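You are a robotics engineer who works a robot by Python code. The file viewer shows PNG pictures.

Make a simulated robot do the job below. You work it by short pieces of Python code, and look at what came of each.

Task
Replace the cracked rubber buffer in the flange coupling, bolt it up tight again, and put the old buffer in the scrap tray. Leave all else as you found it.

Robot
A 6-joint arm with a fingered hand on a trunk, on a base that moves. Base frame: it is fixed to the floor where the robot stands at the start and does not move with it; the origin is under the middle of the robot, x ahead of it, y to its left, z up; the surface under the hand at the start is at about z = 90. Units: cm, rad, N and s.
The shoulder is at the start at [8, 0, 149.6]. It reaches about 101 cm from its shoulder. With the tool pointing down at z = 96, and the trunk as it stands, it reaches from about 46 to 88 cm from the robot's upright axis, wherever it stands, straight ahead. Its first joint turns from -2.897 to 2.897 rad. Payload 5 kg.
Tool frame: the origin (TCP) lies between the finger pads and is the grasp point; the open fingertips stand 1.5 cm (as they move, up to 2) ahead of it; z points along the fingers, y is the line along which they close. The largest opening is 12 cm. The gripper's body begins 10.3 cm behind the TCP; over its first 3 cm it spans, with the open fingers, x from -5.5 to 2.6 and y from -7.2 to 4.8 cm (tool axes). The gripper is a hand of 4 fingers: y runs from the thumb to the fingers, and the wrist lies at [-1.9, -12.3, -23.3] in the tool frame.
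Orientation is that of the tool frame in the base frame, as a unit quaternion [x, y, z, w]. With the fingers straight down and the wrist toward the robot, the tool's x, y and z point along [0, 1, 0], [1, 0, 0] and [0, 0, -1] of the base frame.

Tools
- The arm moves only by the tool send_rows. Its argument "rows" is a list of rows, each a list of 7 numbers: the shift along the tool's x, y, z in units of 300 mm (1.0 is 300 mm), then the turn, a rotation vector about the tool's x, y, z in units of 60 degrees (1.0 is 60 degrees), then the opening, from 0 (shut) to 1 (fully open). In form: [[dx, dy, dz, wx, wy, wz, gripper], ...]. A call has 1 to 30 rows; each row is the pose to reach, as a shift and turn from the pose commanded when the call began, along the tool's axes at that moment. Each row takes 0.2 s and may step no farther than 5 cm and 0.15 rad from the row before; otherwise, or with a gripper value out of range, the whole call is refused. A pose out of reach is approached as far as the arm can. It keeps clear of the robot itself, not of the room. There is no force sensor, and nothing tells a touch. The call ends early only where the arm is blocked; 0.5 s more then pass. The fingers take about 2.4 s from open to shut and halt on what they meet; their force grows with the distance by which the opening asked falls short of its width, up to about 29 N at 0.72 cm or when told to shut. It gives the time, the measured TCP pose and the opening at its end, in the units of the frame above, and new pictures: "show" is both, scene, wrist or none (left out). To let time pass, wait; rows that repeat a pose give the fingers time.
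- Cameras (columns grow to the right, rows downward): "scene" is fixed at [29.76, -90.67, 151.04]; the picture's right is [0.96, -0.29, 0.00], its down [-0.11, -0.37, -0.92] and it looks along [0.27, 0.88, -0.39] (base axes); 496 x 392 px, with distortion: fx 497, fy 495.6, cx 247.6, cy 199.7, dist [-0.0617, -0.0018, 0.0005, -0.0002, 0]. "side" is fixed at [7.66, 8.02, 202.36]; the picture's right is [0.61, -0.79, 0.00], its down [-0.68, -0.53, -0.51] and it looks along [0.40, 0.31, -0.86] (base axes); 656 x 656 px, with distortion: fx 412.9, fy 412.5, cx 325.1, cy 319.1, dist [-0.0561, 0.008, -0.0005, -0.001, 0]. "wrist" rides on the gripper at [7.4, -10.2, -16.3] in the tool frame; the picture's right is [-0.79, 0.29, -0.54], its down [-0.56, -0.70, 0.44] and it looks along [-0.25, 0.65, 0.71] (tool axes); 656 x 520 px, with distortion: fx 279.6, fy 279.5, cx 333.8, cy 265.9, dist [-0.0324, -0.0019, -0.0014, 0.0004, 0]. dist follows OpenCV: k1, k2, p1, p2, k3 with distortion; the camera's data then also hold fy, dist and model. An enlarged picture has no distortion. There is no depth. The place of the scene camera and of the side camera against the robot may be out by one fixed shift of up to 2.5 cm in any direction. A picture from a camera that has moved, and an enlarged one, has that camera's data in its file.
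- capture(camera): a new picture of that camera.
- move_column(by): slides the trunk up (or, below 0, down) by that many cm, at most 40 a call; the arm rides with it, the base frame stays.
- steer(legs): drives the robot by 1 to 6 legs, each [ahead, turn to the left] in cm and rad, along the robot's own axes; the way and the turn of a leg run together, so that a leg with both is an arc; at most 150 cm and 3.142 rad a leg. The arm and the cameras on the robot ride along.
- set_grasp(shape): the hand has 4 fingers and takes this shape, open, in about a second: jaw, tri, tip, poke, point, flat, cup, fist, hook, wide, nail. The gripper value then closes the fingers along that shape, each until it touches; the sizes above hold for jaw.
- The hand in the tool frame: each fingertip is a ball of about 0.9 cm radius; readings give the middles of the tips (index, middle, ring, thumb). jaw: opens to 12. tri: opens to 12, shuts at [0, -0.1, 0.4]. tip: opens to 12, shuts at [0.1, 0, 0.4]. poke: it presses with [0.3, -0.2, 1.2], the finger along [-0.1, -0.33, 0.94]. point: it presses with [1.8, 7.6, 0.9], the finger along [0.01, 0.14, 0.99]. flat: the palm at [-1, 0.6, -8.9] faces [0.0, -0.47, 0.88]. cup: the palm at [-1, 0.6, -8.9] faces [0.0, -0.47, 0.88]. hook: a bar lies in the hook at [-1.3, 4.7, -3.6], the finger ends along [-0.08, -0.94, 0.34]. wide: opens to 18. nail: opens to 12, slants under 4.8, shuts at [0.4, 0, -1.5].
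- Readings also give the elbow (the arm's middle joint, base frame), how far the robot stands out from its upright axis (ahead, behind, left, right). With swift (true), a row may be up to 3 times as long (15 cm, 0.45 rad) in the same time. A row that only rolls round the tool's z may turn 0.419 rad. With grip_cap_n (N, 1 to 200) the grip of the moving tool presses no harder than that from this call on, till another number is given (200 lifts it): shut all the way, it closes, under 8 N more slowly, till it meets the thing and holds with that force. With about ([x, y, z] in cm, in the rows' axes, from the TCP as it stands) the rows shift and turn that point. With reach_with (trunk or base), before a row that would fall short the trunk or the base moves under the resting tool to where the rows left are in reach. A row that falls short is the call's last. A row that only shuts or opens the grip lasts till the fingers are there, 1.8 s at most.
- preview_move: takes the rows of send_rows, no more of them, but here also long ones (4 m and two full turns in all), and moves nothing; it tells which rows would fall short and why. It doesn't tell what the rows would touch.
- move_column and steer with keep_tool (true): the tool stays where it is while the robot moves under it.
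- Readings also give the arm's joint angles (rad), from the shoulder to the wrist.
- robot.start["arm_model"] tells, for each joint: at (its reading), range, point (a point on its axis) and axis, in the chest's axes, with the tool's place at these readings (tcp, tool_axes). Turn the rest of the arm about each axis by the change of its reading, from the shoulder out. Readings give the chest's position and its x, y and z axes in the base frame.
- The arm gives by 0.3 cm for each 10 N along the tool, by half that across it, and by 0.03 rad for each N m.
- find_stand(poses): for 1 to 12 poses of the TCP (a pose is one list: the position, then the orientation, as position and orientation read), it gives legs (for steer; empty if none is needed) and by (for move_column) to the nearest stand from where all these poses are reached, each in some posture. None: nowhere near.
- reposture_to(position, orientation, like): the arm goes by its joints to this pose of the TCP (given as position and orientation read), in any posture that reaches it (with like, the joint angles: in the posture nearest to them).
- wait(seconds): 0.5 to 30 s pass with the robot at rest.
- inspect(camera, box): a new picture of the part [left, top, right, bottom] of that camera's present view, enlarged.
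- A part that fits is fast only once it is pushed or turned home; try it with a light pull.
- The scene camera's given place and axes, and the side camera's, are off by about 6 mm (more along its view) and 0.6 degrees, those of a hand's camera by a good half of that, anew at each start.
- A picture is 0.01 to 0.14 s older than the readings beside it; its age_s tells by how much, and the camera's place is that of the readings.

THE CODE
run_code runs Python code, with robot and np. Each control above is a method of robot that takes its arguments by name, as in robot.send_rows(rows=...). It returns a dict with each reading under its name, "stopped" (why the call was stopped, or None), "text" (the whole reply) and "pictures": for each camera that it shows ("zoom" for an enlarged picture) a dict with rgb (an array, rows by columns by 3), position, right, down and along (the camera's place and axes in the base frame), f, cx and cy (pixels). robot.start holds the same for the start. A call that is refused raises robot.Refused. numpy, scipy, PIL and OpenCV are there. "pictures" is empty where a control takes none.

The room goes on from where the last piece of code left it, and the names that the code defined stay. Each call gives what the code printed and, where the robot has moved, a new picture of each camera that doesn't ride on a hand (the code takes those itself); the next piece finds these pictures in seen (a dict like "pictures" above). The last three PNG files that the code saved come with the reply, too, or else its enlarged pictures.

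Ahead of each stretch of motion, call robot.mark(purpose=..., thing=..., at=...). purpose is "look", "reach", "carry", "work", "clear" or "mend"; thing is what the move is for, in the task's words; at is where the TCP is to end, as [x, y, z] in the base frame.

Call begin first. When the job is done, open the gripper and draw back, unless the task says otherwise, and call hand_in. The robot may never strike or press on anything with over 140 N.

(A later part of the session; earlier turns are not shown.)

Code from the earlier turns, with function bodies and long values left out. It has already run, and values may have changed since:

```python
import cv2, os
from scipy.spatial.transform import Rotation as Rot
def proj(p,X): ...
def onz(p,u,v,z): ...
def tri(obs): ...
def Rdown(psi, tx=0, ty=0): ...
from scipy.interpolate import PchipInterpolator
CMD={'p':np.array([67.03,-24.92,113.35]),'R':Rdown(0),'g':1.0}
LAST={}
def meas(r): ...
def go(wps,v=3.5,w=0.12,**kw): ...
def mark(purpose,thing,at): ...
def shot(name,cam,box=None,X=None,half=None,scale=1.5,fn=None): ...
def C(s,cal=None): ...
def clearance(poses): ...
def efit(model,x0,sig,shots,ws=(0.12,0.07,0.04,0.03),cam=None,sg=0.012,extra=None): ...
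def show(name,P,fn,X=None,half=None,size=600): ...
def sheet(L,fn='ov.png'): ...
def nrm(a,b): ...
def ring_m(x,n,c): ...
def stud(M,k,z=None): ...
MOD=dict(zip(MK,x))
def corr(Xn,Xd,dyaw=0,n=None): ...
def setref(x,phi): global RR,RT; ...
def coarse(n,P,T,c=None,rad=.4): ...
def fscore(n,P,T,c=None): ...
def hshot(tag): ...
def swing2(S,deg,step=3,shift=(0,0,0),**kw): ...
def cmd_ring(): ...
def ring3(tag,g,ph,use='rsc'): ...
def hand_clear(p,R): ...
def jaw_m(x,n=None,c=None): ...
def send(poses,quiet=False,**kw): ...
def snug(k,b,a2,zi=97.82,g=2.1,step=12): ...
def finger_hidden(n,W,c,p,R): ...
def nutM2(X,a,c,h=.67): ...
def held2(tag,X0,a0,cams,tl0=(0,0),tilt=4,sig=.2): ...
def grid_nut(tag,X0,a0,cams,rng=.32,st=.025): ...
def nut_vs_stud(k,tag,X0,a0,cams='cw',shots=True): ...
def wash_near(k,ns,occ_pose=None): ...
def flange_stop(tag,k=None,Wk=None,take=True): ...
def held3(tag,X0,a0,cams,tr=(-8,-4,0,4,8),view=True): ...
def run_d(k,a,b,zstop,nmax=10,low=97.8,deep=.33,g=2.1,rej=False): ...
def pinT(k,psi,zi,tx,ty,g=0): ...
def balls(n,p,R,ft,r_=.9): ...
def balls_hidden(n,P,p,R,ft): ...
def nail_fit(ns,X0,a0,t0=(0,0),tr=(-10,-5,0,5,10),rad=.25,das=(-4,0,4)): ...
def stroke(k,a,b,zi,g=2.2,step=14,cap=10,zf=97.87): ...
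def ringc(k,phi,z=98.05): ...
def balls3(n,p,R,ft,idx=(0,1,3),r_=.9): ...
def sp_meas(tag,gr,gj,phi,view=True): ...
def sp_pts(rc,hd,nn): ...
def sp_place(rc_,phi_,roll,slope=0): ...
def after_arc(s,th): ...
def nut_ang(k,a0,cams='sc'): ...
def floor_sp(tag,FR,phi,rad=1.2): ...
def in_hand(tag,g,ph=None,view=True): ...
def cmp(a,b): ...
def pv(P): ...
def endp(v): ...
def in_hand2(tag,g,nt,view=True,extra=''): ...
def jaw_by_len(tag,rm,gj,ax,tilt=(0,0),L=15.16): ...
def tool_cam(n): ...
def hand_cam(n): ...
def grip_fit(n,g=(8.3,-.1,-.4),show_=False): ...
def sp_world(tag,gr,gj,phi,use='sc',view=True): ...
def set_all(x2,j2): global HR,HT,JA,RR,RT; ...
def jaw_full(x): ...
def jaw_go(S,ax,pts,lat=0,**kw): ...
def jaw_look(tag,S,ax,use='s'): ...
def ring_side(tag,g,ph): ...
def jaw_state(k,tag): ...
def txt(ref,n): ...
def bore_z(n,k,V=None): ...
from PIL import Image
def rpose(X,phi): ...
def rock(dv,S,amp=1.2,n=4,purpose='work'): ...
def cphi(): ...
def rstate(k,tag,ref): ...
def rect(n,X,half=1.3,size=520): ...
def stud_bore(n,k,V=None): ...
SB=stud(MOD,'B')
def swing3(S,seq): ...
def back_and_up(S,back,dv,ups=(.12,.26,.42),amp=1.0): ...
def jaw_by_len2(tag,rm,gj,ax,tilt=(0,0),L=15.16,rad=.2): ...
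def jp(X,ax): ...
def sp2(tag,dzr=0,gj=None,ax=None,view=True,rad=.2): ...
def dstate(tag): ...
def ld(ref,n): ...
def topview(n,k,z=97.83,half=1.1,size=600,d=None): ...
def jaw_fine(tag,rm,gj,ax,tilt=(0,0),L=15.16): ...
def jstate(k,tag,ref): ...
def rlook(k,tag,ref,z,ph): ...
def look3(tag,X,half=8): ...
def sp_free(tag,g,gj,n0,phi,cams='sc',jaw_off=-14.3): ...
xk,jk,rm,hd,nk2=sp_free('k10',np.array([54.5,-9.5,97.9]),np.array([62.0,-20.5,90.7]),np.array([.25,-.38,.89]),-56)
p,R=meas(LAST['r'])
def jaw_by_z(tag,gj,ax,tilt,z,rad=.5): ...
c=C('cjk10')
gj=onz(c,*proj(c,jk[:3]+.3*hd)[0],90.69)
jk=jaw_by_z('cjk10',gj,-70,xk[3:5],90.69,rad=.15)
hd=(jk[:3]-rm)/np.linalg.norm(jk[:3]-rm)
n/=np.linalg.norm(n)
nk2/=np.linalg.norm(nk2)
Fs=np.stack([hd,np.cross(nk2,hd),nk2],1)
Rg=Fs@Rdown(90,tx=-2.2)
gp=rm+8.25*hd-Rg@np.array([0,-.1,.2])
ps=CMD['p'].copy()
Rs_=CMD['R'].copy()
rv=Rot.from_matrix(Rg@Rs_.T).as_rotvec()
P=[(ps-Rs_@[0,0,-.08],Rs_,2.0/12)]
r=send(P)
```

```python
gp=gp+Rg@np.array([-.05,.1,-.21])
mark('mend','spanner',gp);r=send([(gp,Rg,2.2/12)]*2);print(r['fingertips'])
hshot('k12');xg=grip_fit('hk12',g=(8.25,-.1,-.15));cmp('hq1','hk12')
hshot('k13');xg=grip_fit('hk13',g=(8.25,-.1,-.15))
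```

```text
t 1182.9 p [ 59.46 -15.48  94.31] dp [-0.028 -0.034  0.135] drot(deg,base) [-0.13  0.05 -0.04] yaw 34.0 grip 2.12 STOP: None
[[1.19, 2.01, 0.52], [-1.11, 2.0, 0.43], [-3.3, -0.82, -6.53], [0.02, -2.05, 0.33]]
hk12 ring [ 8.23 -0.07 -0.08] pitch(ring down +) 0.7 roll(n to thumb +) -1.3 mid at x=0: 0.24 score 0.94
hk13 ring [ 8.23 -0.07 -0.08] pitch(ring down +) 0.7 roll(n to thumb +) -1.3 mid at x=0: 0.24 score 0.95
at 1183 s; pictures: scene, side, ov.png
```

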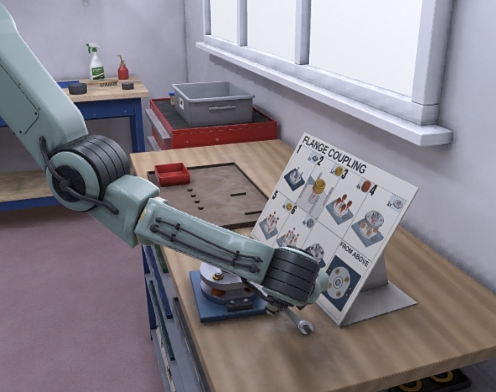

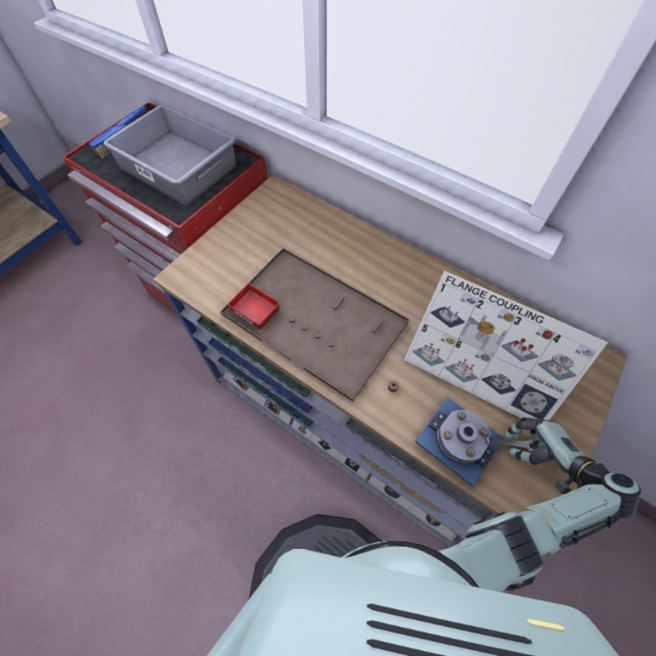

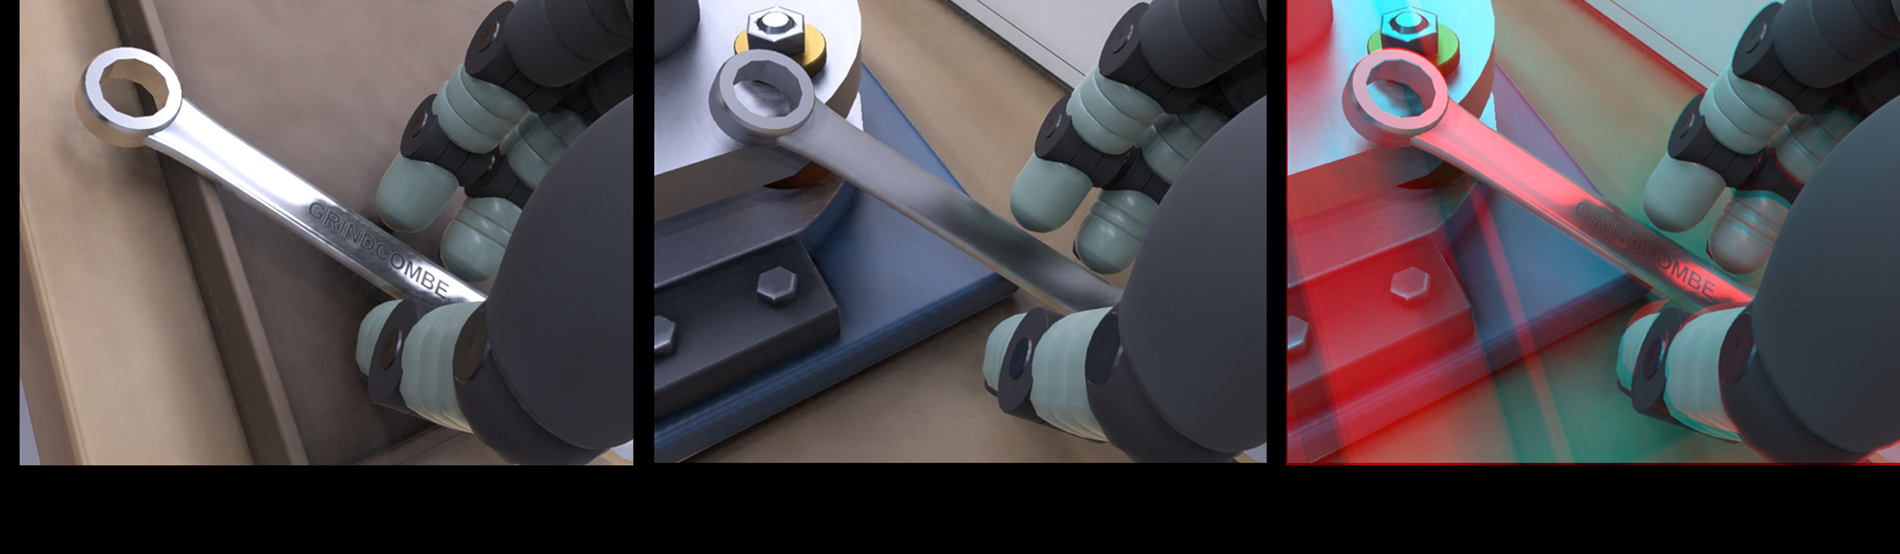

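```python
gp=gp+Rg@np.array([0,0,.05])
mark('mend','spanner',gp)
r=send([(gp,Rg,2.2/12),(gp,Rg,0),(gp,Rg,0)],grip_cap_n=7.5);print(r['fingertips'])
hshot('k14');xg=grip_fit('hk14',g=(8.25,-.1,-.15));cmp('hq2','hk14')
```

```text
t 1184.6 p [ 59.54 -15.38  94.14] dp [0.06  0.043 0.009] drot(deg,base) [-0.13  0.05 -0.04] yaw 34.0 grip 1.02 STOP: None
[[1.07, 1.38, 0.39], [-1.12, 1.53, 0.51], [-3.36, -0.77, -7.26], [0.05, -1.38, 0.34]]
hk14 ring [ 8.18 -0.13 -0.14] pitch(ring down +) 0.8 roll(n to thumb +) -1.8 mid at x=0: 0.17 score 0.96
at 1185 s; pictures: scene, side, ov.png
```

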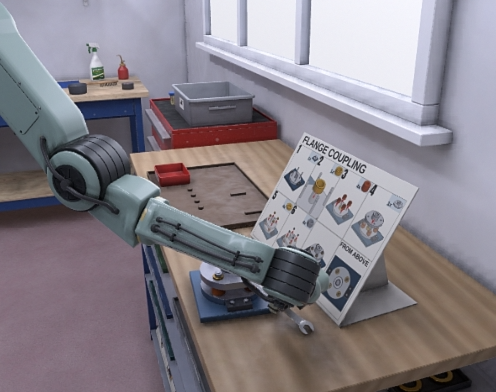

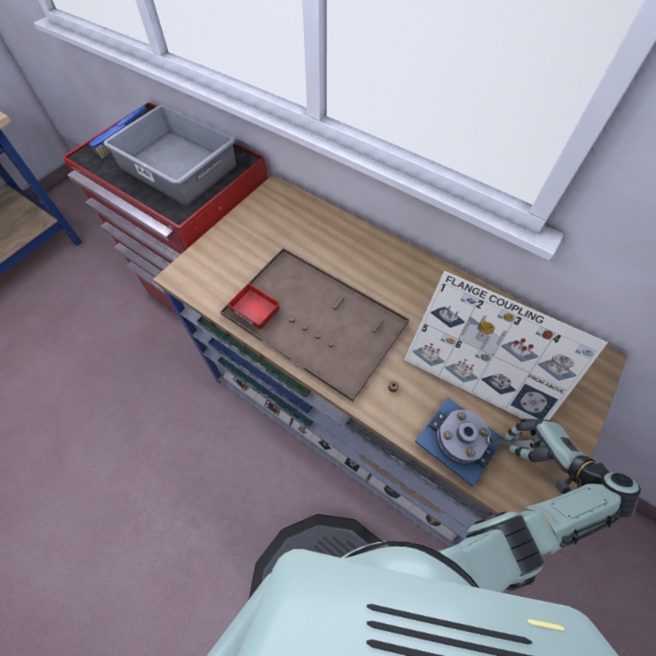

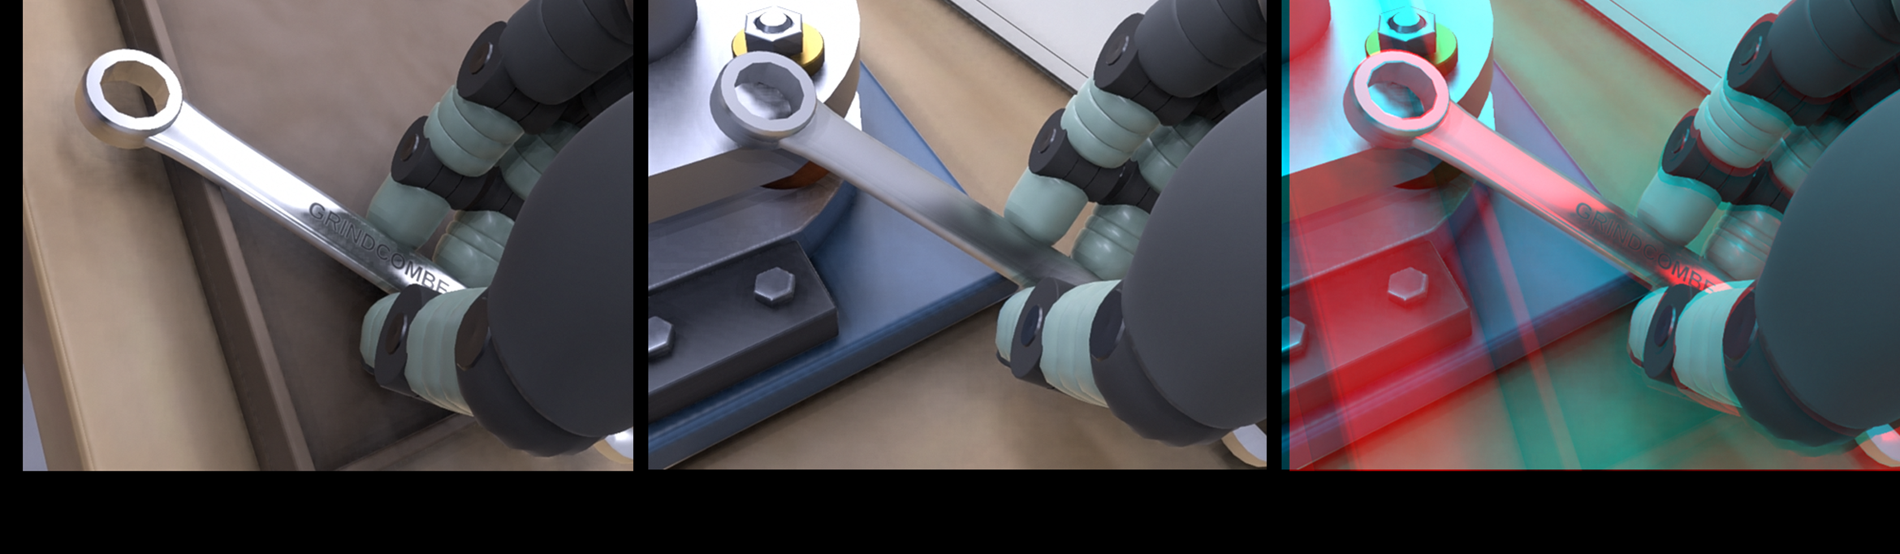

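```python
mark('mend','spanner',gp+[0,0,1.3])
r=send([(gp+[0,0,z],Rg,0) for z in(0,.25,.7,1.3)]);print(r['fingertips'])
hshot('k15');xg=grip_fit('hk15',g=(8.2,-.1,-.15));print(ld('hk14','hk15'));cmp('hk14','hk15')
```

```text
t 1185.8 p [ 59.36 -15.47  95.29] dp [-0.12  -0.047 -0.141] drot(deg,base) [-0.13  0.05 -0.04] yaw 34.0 grip 1.02 STOP: None
[[1.07, 1.38, 0.39], [-1.07, 1.41, 0.43], [-3.32, -0.57, -7.77], [0.05, -1.38, 0.34]]
hk15 ring [ 8.18 -0.11 -0.15] pitch(ring down +) 0.6 roll(n to thumb +) -1.2 mid at x=0: 0.18 score 0.90
text 0.2(1.0) thumb -0.0(0.9) index 0.1(1.0) ring -2.4(0.7)
at 1186 s; pictures: scene, side, ov.png
```

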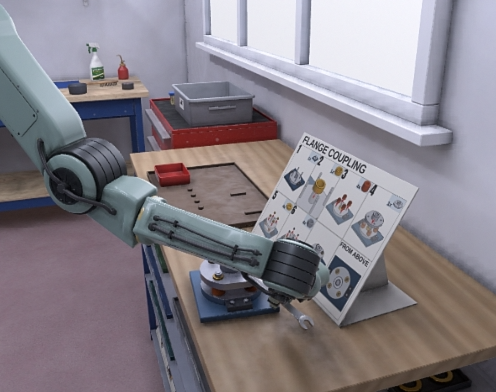

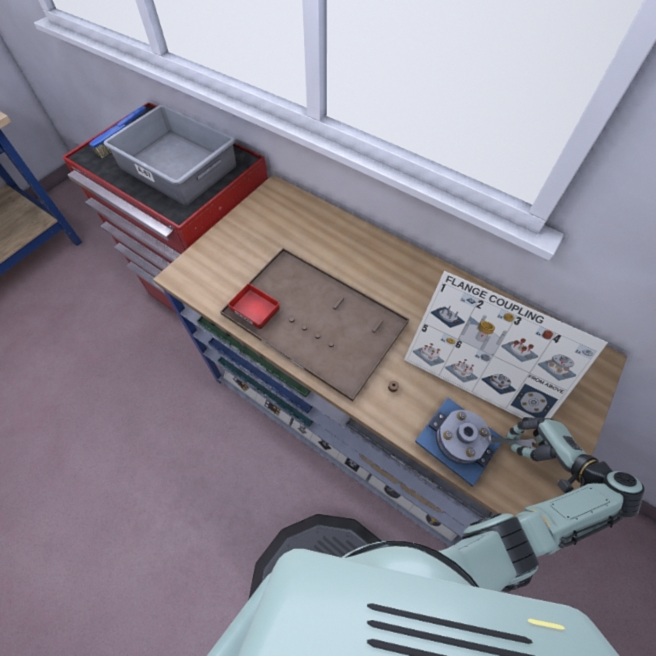

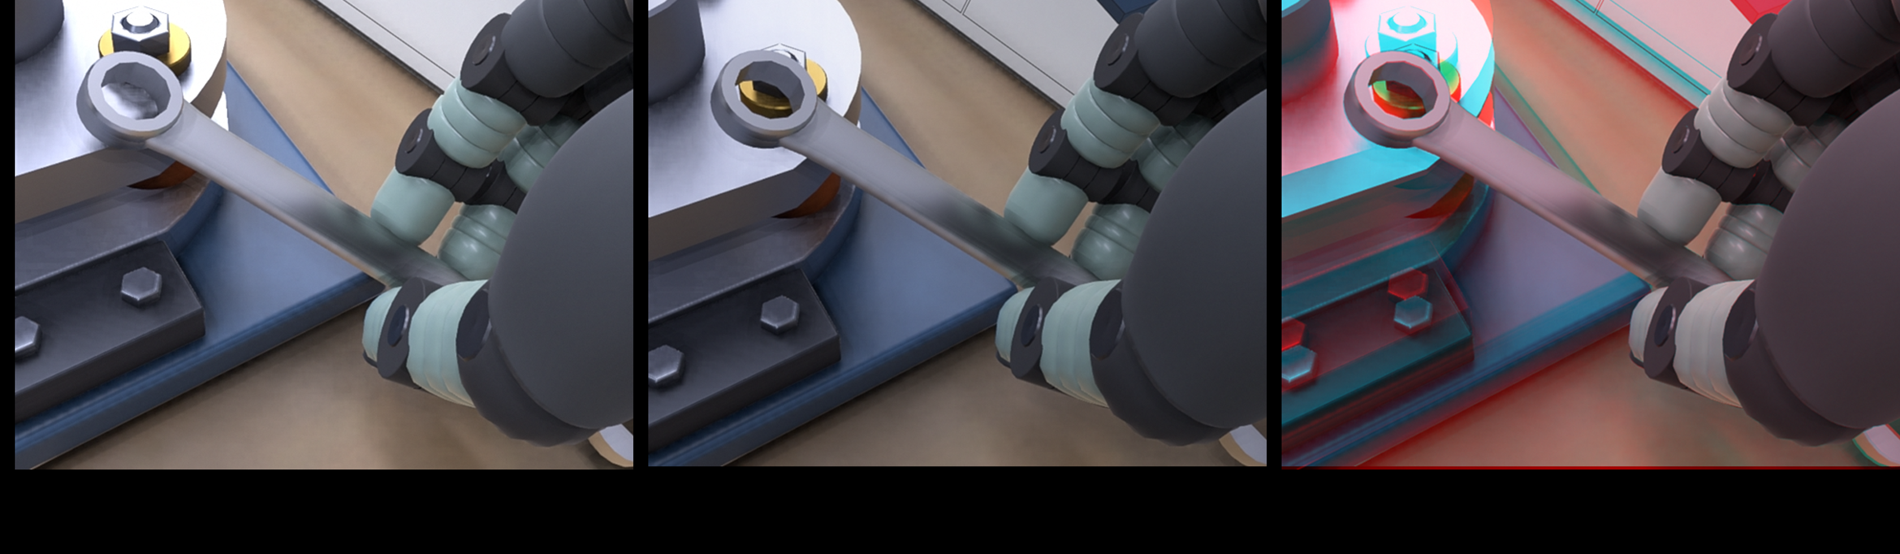

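```python
RT=np.array([8.21,-.13,-.08]);hv=np.array([-1,.005,0.]);hv/=np.linalg.norm(hv);nv=np.array([0,.026,-1.]);nv-=hv*(nv@hv);nv/=np.linalg.norm(nv)
RR=np.stack([hv,np.cross(nv,hv),nv],1).T;HT=RT+15.16*hv+[0,0,.42]
aB=nut_ang('B',61.3,cams='s')[0];phB=61.3-120
r0=cmd_ring();R0j=CMD['R'].copy();pe,Re=rpose((SB[0],SB[1],98.9),phB);rv=Rot.from_matrix(Re@R0j.T).as_rotvec()
f=PchipInterpolator([0,.5,.85,1],[r0,[55.5,-8.5,99.75],[SB[0],SB[1]-.05,99.35],[SB[0],SB[1],98.9]]);L=[]
for s in np.linspace(0,1,14)[1:]:
    e=s*s*(3-2*s)*.6+.4*s;Ri=Rot.from_rotvec(rv*min(1,e/.85)).as_matrix()@R0j;L.append((f(e)-Ri@RT,Ri,0))
print(r0,pv(L),[hand_clear(p_,R_) for p_,R_,_ in L[::3]])
mark('reach','nut of the flange coupling',L[-1][0]);send(L,quiet=True)
def rlook(k,tag,ref,z,ph,g=(8.2,-.15,-.1),use='sc'):
    S=stud(MOD,k);hshot(tag);xg=grip_fit('h'+tag,g=g);print(ld(ref,'h'+tag),LAST['r']['grip_width'],'arm give',(np.array(LAST['r']['position'])-CMD['p']).round(2))
    for c_,nm in(('s','side'),('c','scene')): shot(c_+tag,nm,X=np.r_[S[:2],z],half=4,fn='t')
    shot('r'+tag,'wrist',X=np.r_[S[:2],z-.5],half=2.4,fn='t');os.remove('t.png')
    x=ring3(tag,np.r_[S[:2],z],ph,use=use);print('off',(x[:3]-S).round(3),'cmd phi %.1f'%cphi())
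    sheet([show(n+tag,ring_m(x,0,0)[0],None,X=x[:3]-[0,0,.4],half=1.7,size=620) for n in 'rsc']);return x
x=rlook('B','m0','hk15',98.9,phB)
```

```text
B angle 62.6 [-0.001  0.003 -0.   ] [0.84]
[54.861 -9.763 99.179] every row is in reach [np.float64(4.5), np.float64(5.02), np.float64(5.56), np.float64(5.84), np.float64(5.66)]
hm0 ring [ 8.19 -0.08 -0.11] pitch(ring down +) 0.8 roll(n to thumb +) -1.1 mid at x=0: 0.19 score 0.92
text 0.5(0.8) thumb -0.3(0.9) index -0.2(0.7) ring -0.7(0.7) 1.02 arm give [ 0.04  0.01 -0.08]
ring [ 56.041  -7.438  98.957  -0.182   0.043 -59.259] [0.98, 0.88]
off [ 0.024 -0.014  1.008] cmd phi -58.7
at 1189 s; pictures: scene, side, ov.png
```

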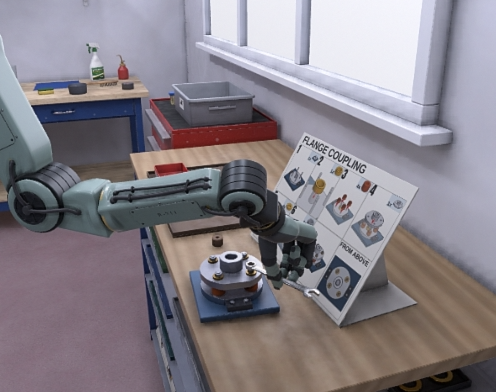

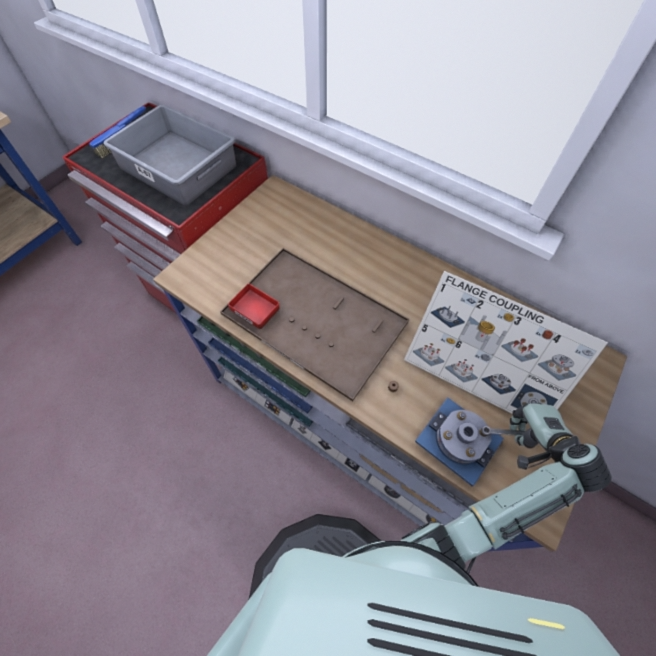

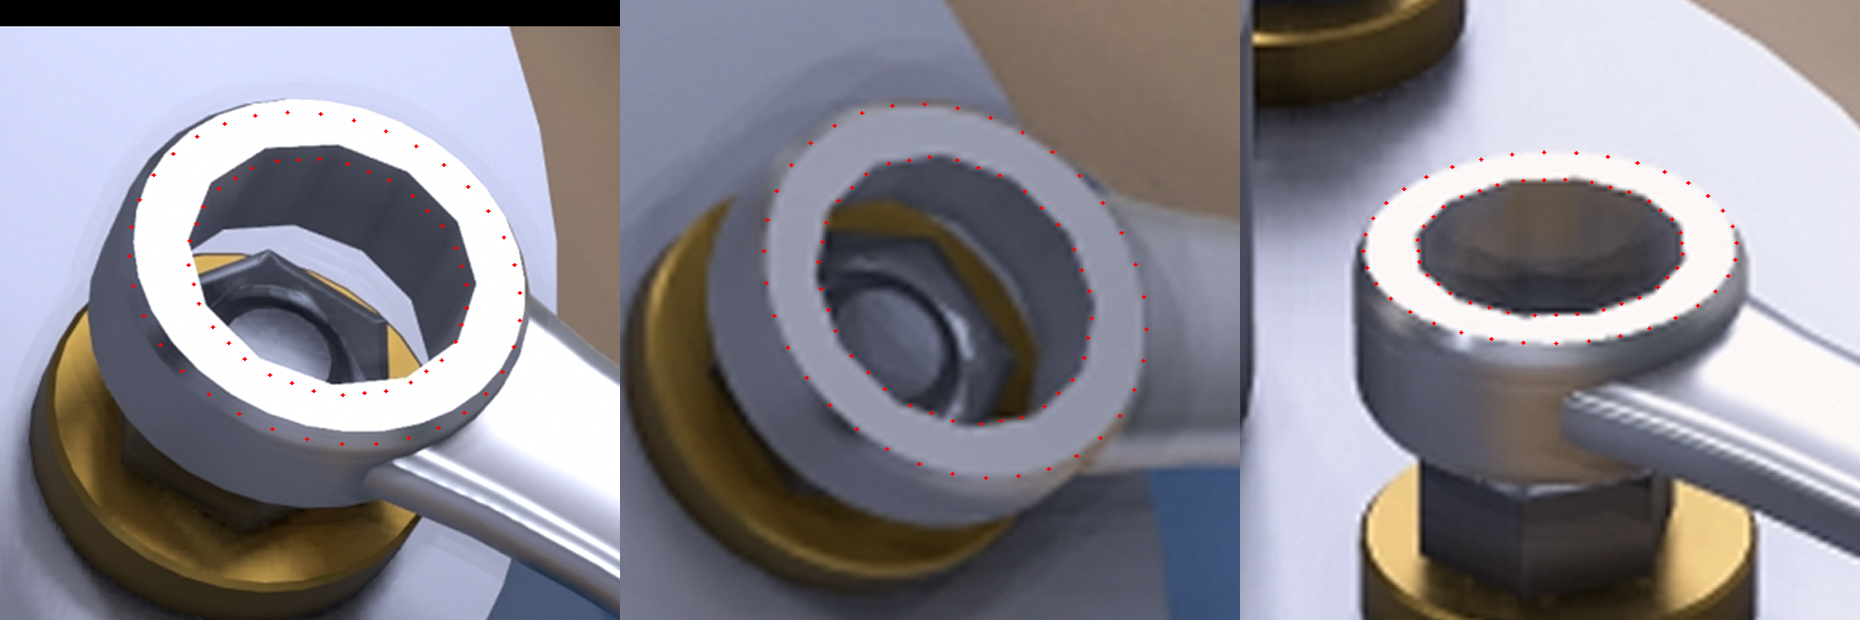

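```python
setref(x,x[5]);p,R=corr(x[:3],np.r_[SB[:2],98.55]+[.003,0,0],1.0)
mark('work','nut of the flange coupling',p);go([(p,R,None)],v=.13,quiet=True)
x=rlook('B','m1','hm0',98.55,-58.2)
```

```text
hm1 ring [ 8.18 -0.04 -0.25] pitch(ring down +) -0.0 roll(n to thumb +) -1.0 mid at x=0: 0.17 score 0.83
text -2.5(0.9) thumb -0.0(1.0) index -0.2(0.7) ring -8.9(0.8) 1.02 arm give [-0.16  0.02 -0.04]
ring [ 55.983  -7.411  98.685   0.357  -0.915 -58.265] [0.98, 0.9]
off [-0.034  0.013  0.737] cmd phi -58.3
at 1190 s; pictures: scene, side, ov.png
```

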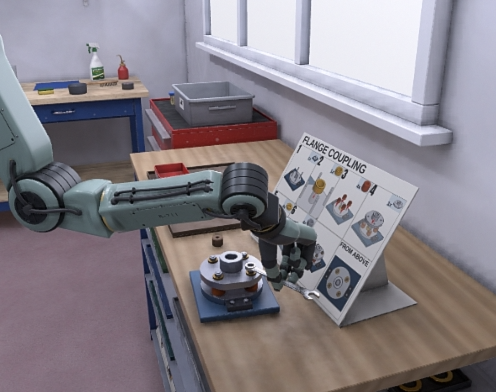

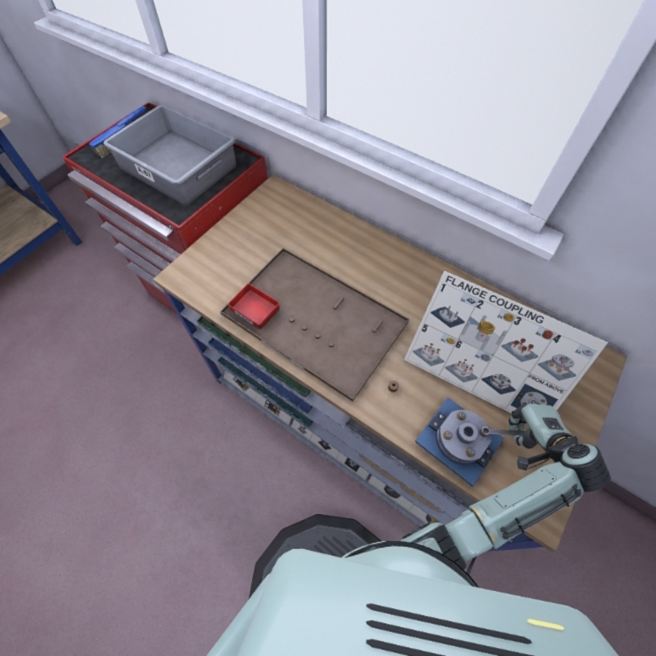

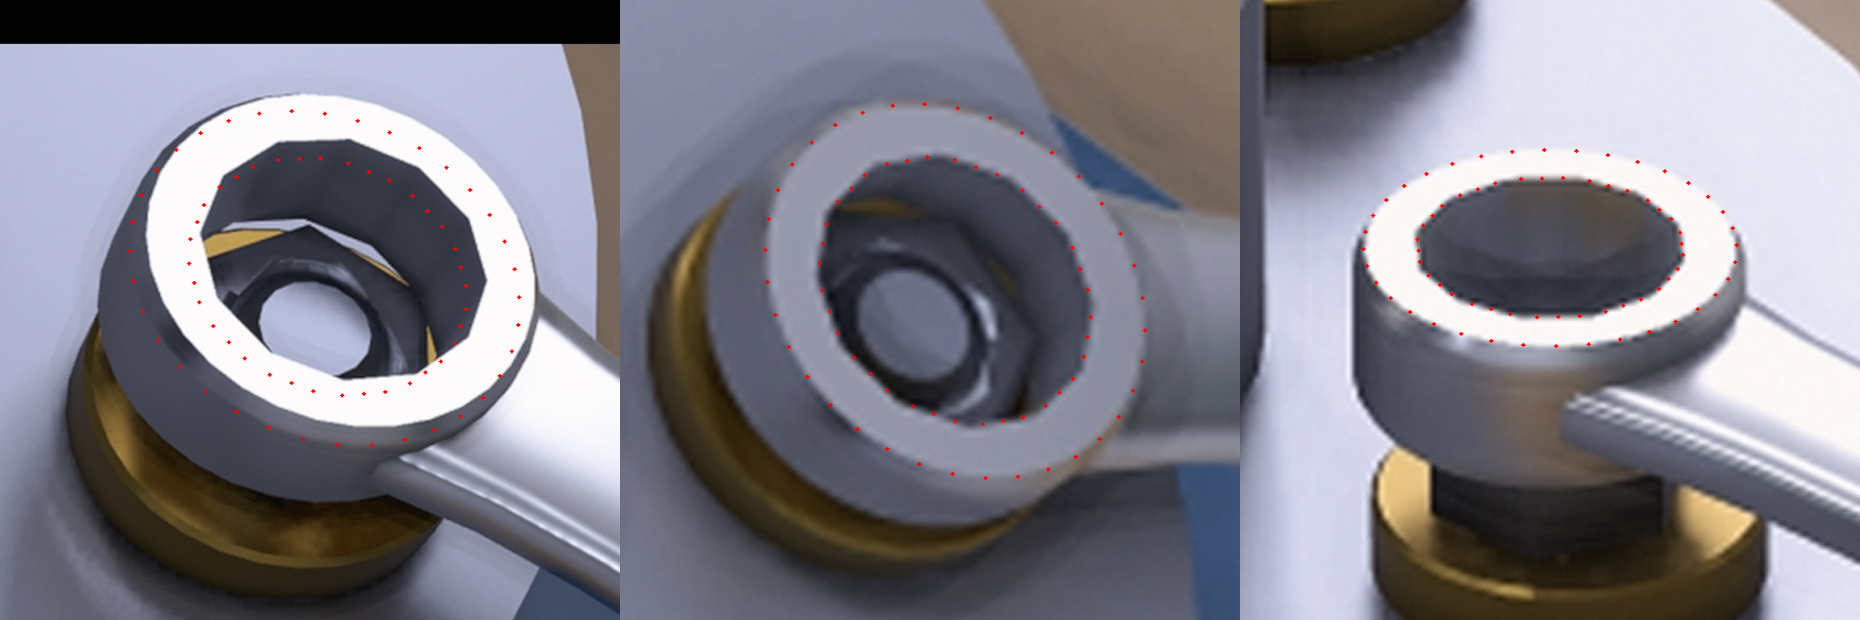

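```python
rock([.06,-.025,-.03],SB,amp=.8)
x=rlook('B','m2','hm0',98.55,-58.2)
```

```text
hm2 ring [ 8.19 -0.08 -0.1 ] pitch(ring down +) 0.9 roll(n to thumb +) -1.0 mid at x=0: 0.19 score 0.89
text 0.3(1.0) thumb 0.2(1.0) index 0.1(0.7) ring 0.4(0.8) 1.02 arm give [-0.01 -0.05 -0.1 ]
ring [ 56.029  -7.422  98.436  -0.286   0.392 -57.831] [0.99, 0.89]
off [0.012 0.002 0.488] cmd phi -58.3
at 1191 s; pictures: scene, side, ov.png
```

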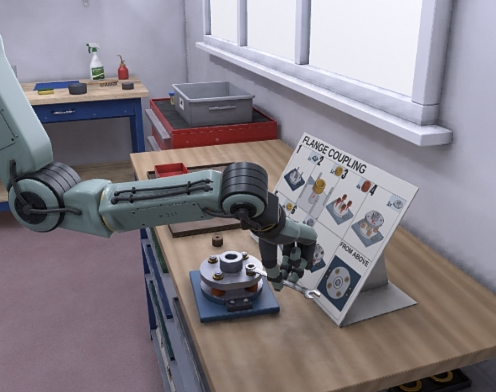

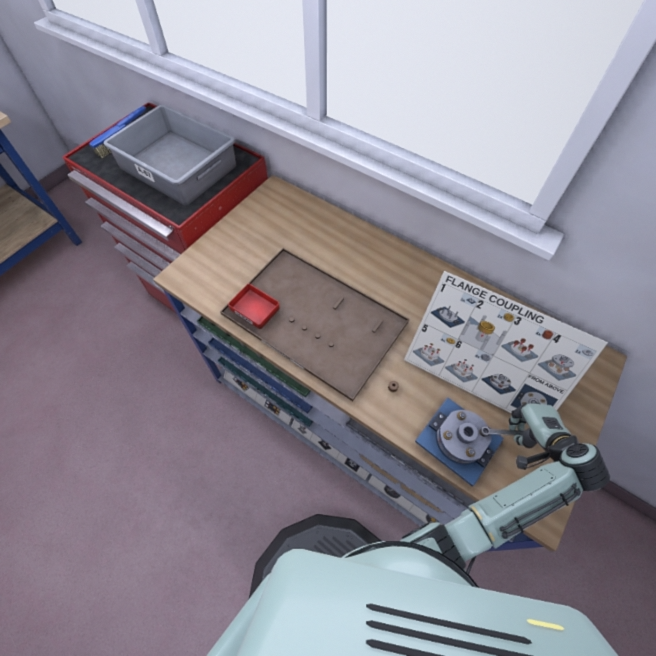

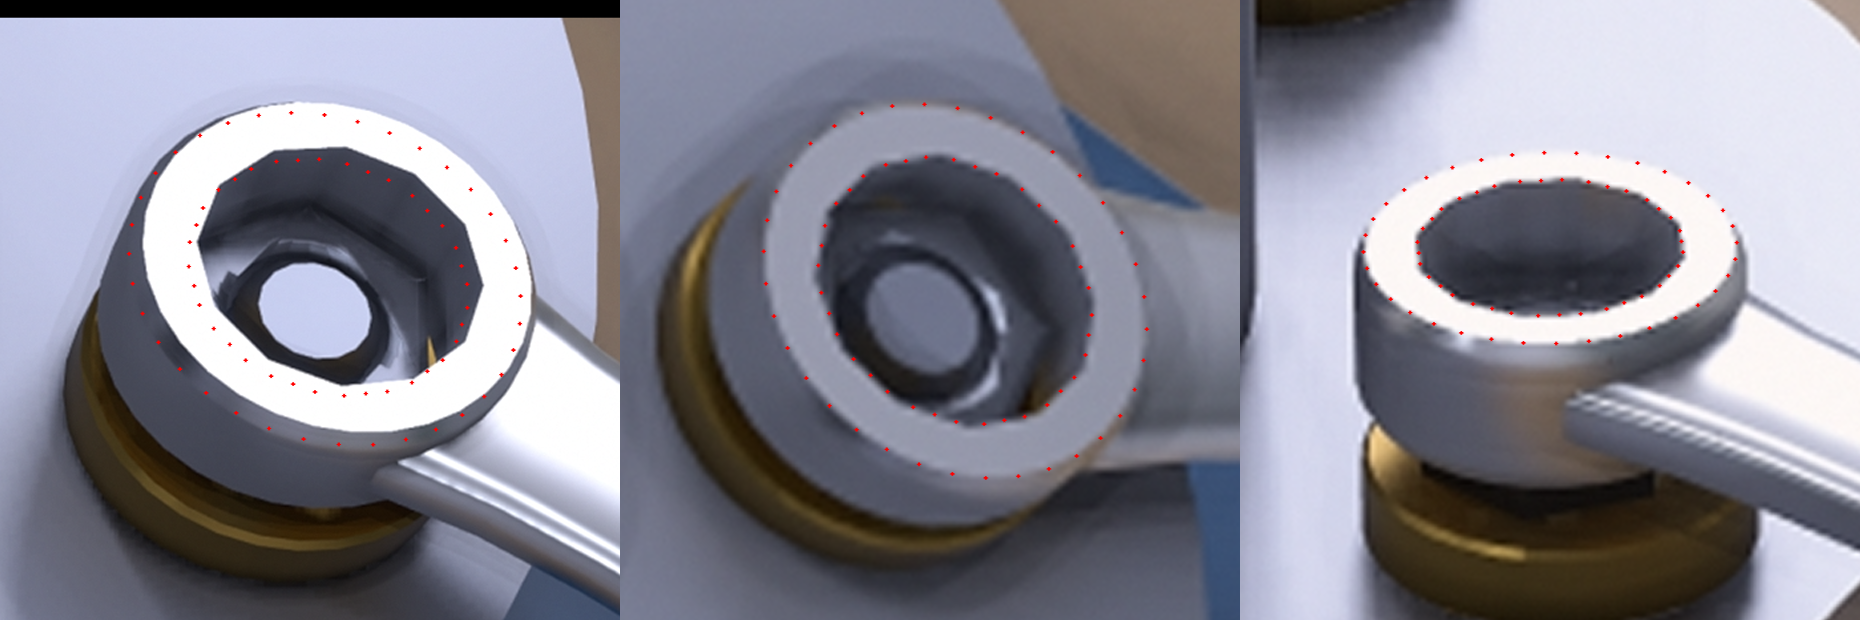

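```python
AXR=cmd_ring().copy()
swing3(AXR,[(.6,-.1),(-.6,-.2),(-1.5,-.29),(-3.2,-.33)]+[(-a,-.33) for a in np.arange(6,26.1,2.5)])
x=rlook('B','m3','hm2',98.12,-82,g=(8.2,-.3,-.1),use='s')
print('height',stud_bore('rm3','B')[0])
```

```text
hm3 ring [ 8.19 -0.19 -0.12] pitch(ring down +) 0.7 roll(n to thumb +) -1.8 mid at x=0: 0.20 score 0.99
text -2.0(0.8) thumb -5.9(0.9) index -2.4(0.7) ring 7.1(0.7) 1.01 arm give [-0.06  0.14  0.07]
ring [ 56.091  -7.444  98.039   0.575   0.146 -81.856] [0.99]
off [ 0.074 -0.02   0.09 ] cmd phi -84.3
height [ 0.002  0.003 97.826  0.438  0.299]
at 1194 s; pictures: scene, side, ov.png
```

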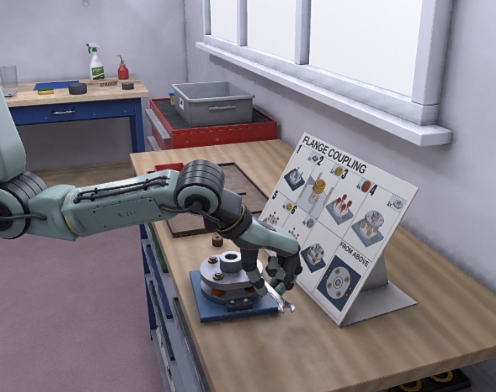

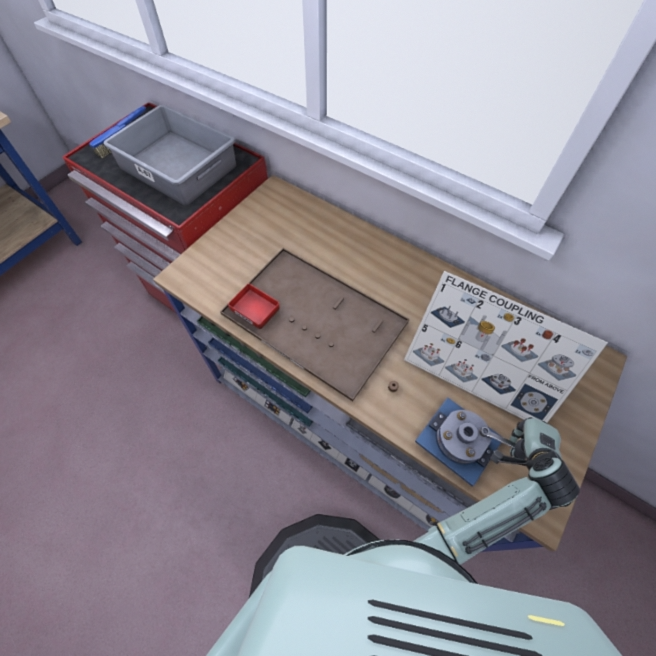

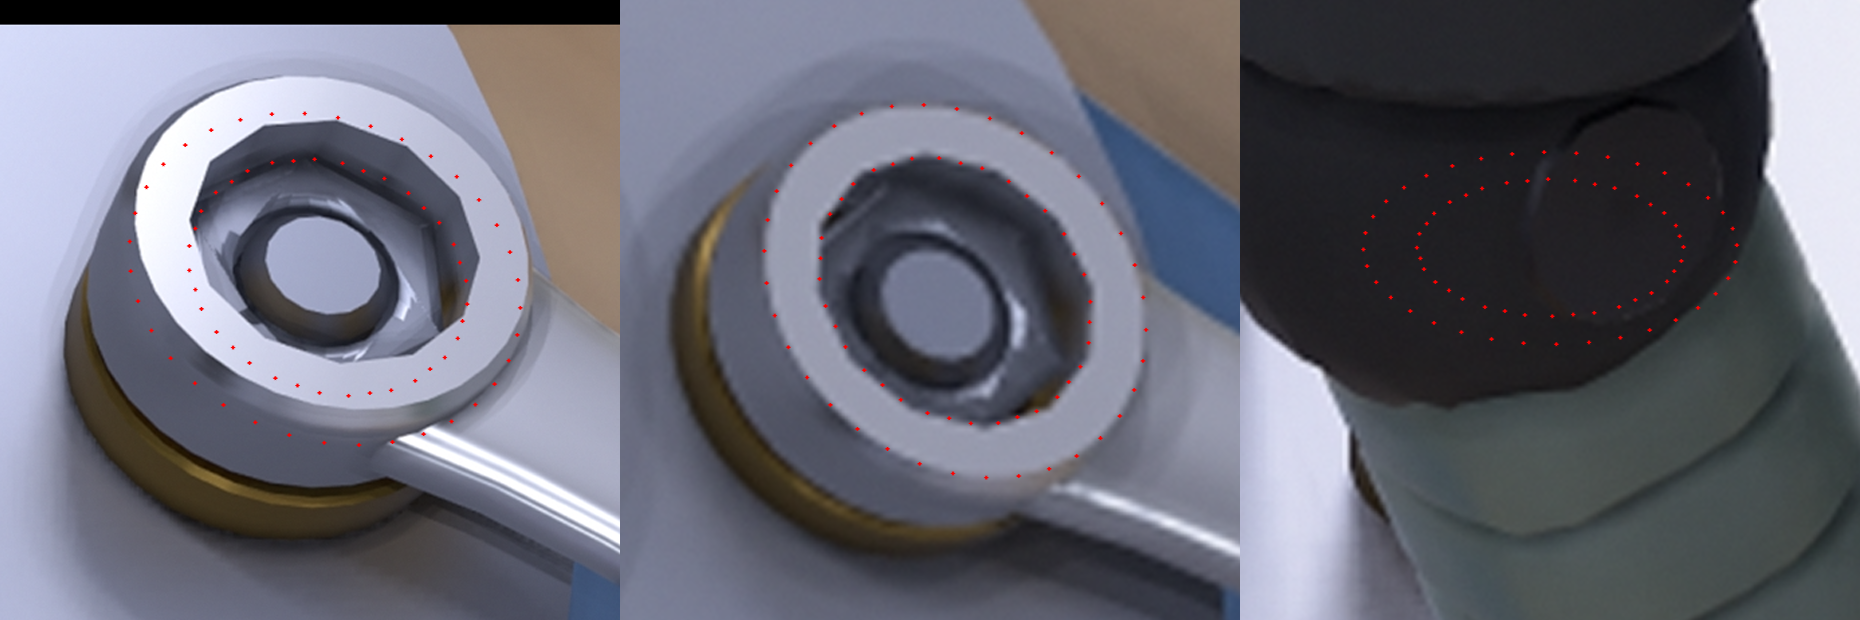

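```python
swing2(AXR,-12,step=1.7,quiet=True)
x=rlook('B','m4','hm2',98.2,-92,g=(8.2,-.3,-.1),use='s')
print('height',stud_bore('rm4','B')[0]);cmp('hm2','hm4')
```

```text
hm4 ring [ 8.22 -0.33 -0.12] pitch(ring down +) 0.5 roll(n to thumb +) -1.7 mid at x=0: 0.23 score 1.00
text -0.7(0.8) thumb -5.5(0.9) index -2.8(0.7) ring 16.8(0.7) 1.05 arm give [0.21 0.06 0.01]
ring [ 56.057  -7.435  98.111   0.704  -0.068 -92.795] [1.0]
off [ 0.04  -0.011  0.163] cmd phi -96.3
height [-0.    -0.004 97.824  0.437  0.299]
at 1196 s; pictures: scene, side, ov.png
```

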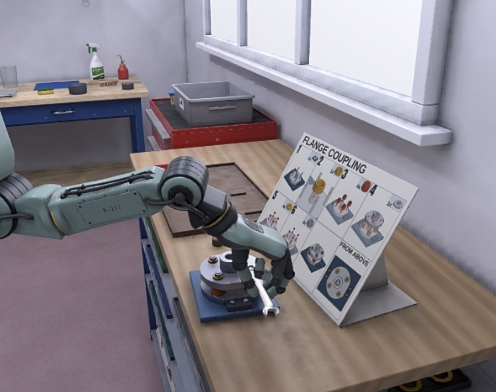

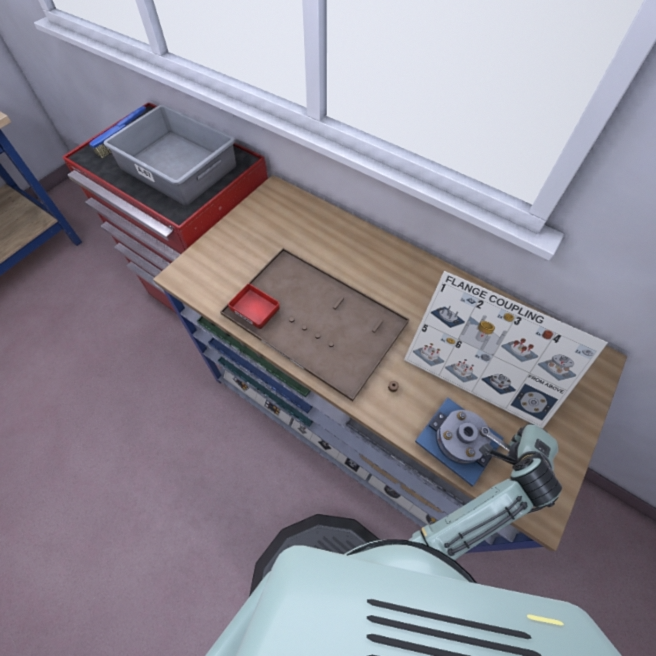

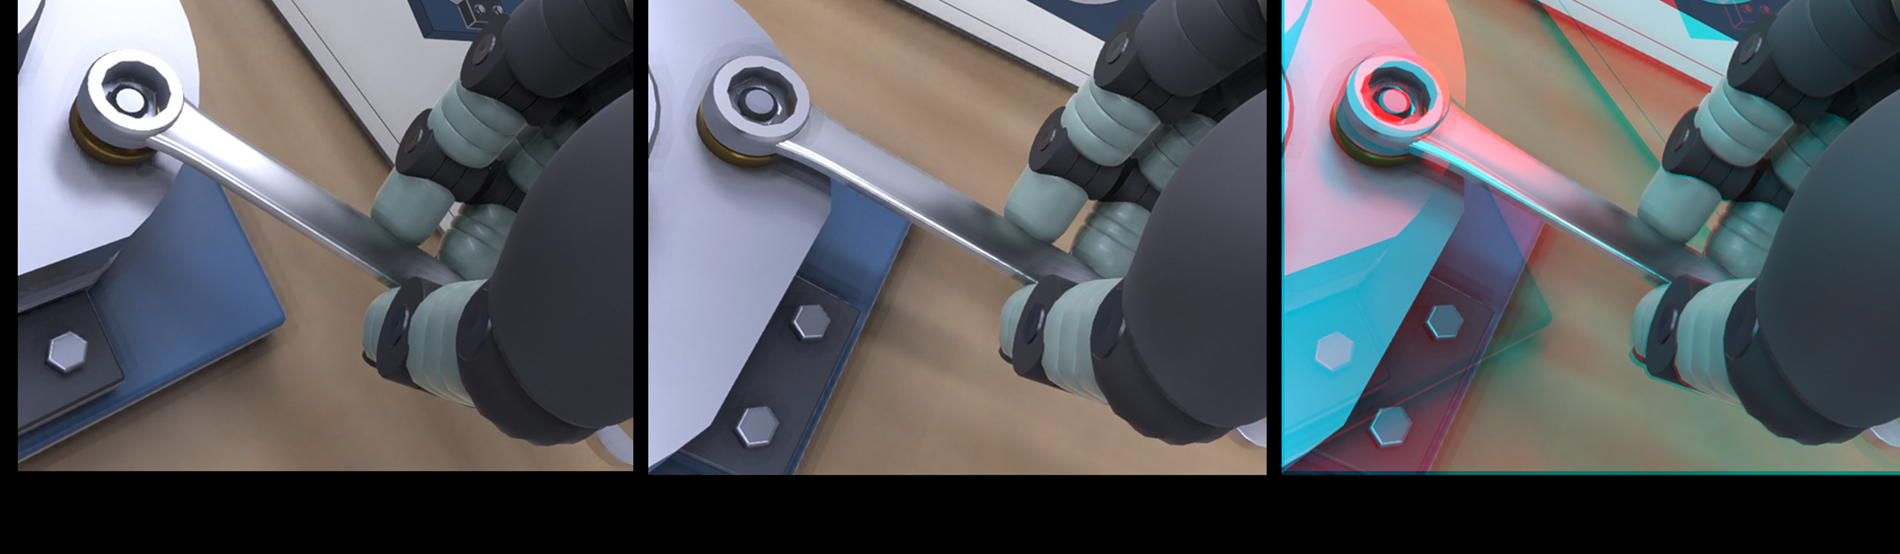

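```python
dv=CMD['R']@np.array([.03,0,0]);dv[2]=0
back_and_up(AXR,8.2,dv,ups=(.13,.26,.4))
x=rlook('B','m5','hm2',98.55,-88,g=(8.2,-.15,-.1),use='s');cmp('hm2','hm5');print(LAST['r']['fingertips'])
```

```text
hm5 ring [ 8.22 -0.17  0.18] pitch(ring down +) 2.8 roll(n to thumb +) 1.2 mid at x=0: 0.19 score 1.00
text 8.4(0.8) thumb 6.2(0.9) index 2.0(0.7) ring 18.2(0.7) 1.02 arm give [-0.09  0.07 -0.03]
ring [ 55.914  -7.372  98.376  -1.56    1.688 -87.094] [0.99]
off [-0.103  0.052  0.427] cmd phi -88.1
[[1.14, 1.42, 0.45], [-1.09, 1.42, 0.4], [-3.32, -0.57, -7.77], [0.02, -1.52, 0.31]]
at 1197 s; pictures: scene, side, ov.png
```

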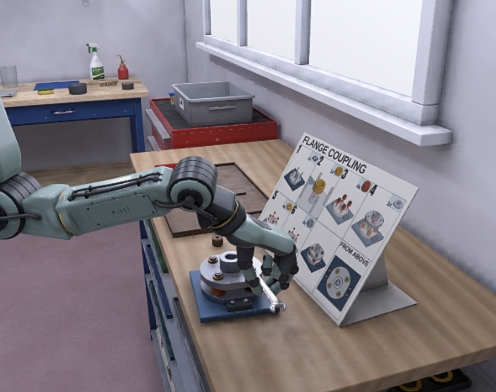

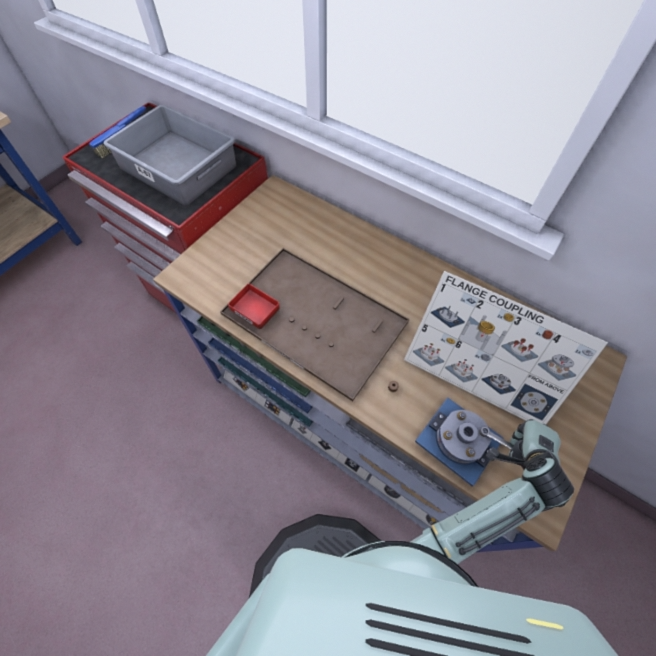

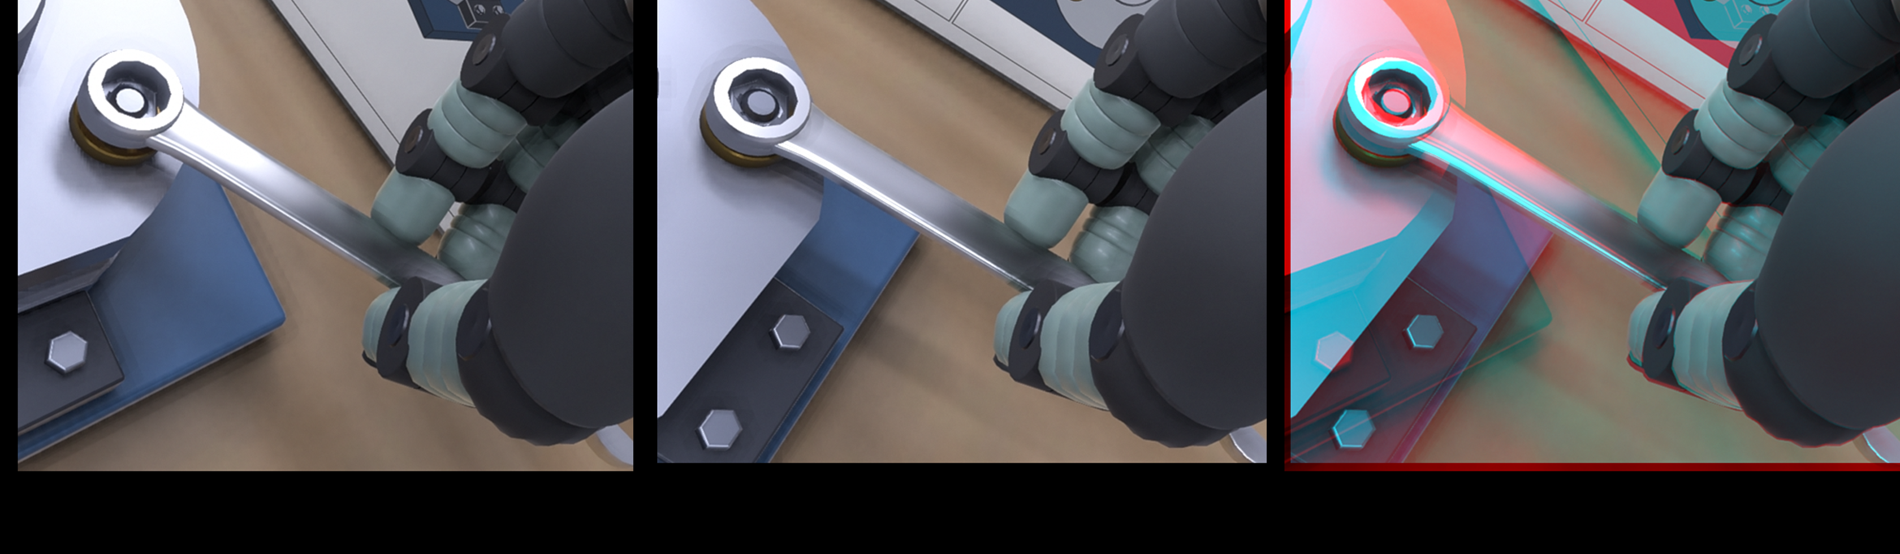

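```python
dv=CMD['R']@np.array([.03,-.09,0]);dv[2]=.3
rock(dv,AXR,amp=1.6,n=5,purpose='clear')
x=rlook('B','m6','hm2',98.8,-88,g=(8.2,-.15,0),use='s');cmp('hm2','hm6');print(LAST['r']['fingertips'],cmd_ring())
```

```text
hm6 ring [ 8.23 -0.07  0.14] pitch(ring down +) 2.4 roll(n to thumb +) 1.4 mid at x=0: 0.21 score 1.00
text 6.3(0.8) thumb 6.0(0.9) index 2.0(0.7) ring 10.0(0.7) 1.02 arm give [-0.03 -0.06 -0.01]
ring [ 55.953  -7.37   98.701  -1.947   1.878 -88.534] [1.0]
off [-0.064  0.055  0.753] cmd phi -88.1
[[1.14, 1.42, 0.45], [-1.09, 1.42, 0.4], [-3.32, -0.57, -7.77], [0.02, -1.52, 0.31]] [55.992 -7.393 98.89 ]
at 1199 s; pictures: scene, side, ov.png
```

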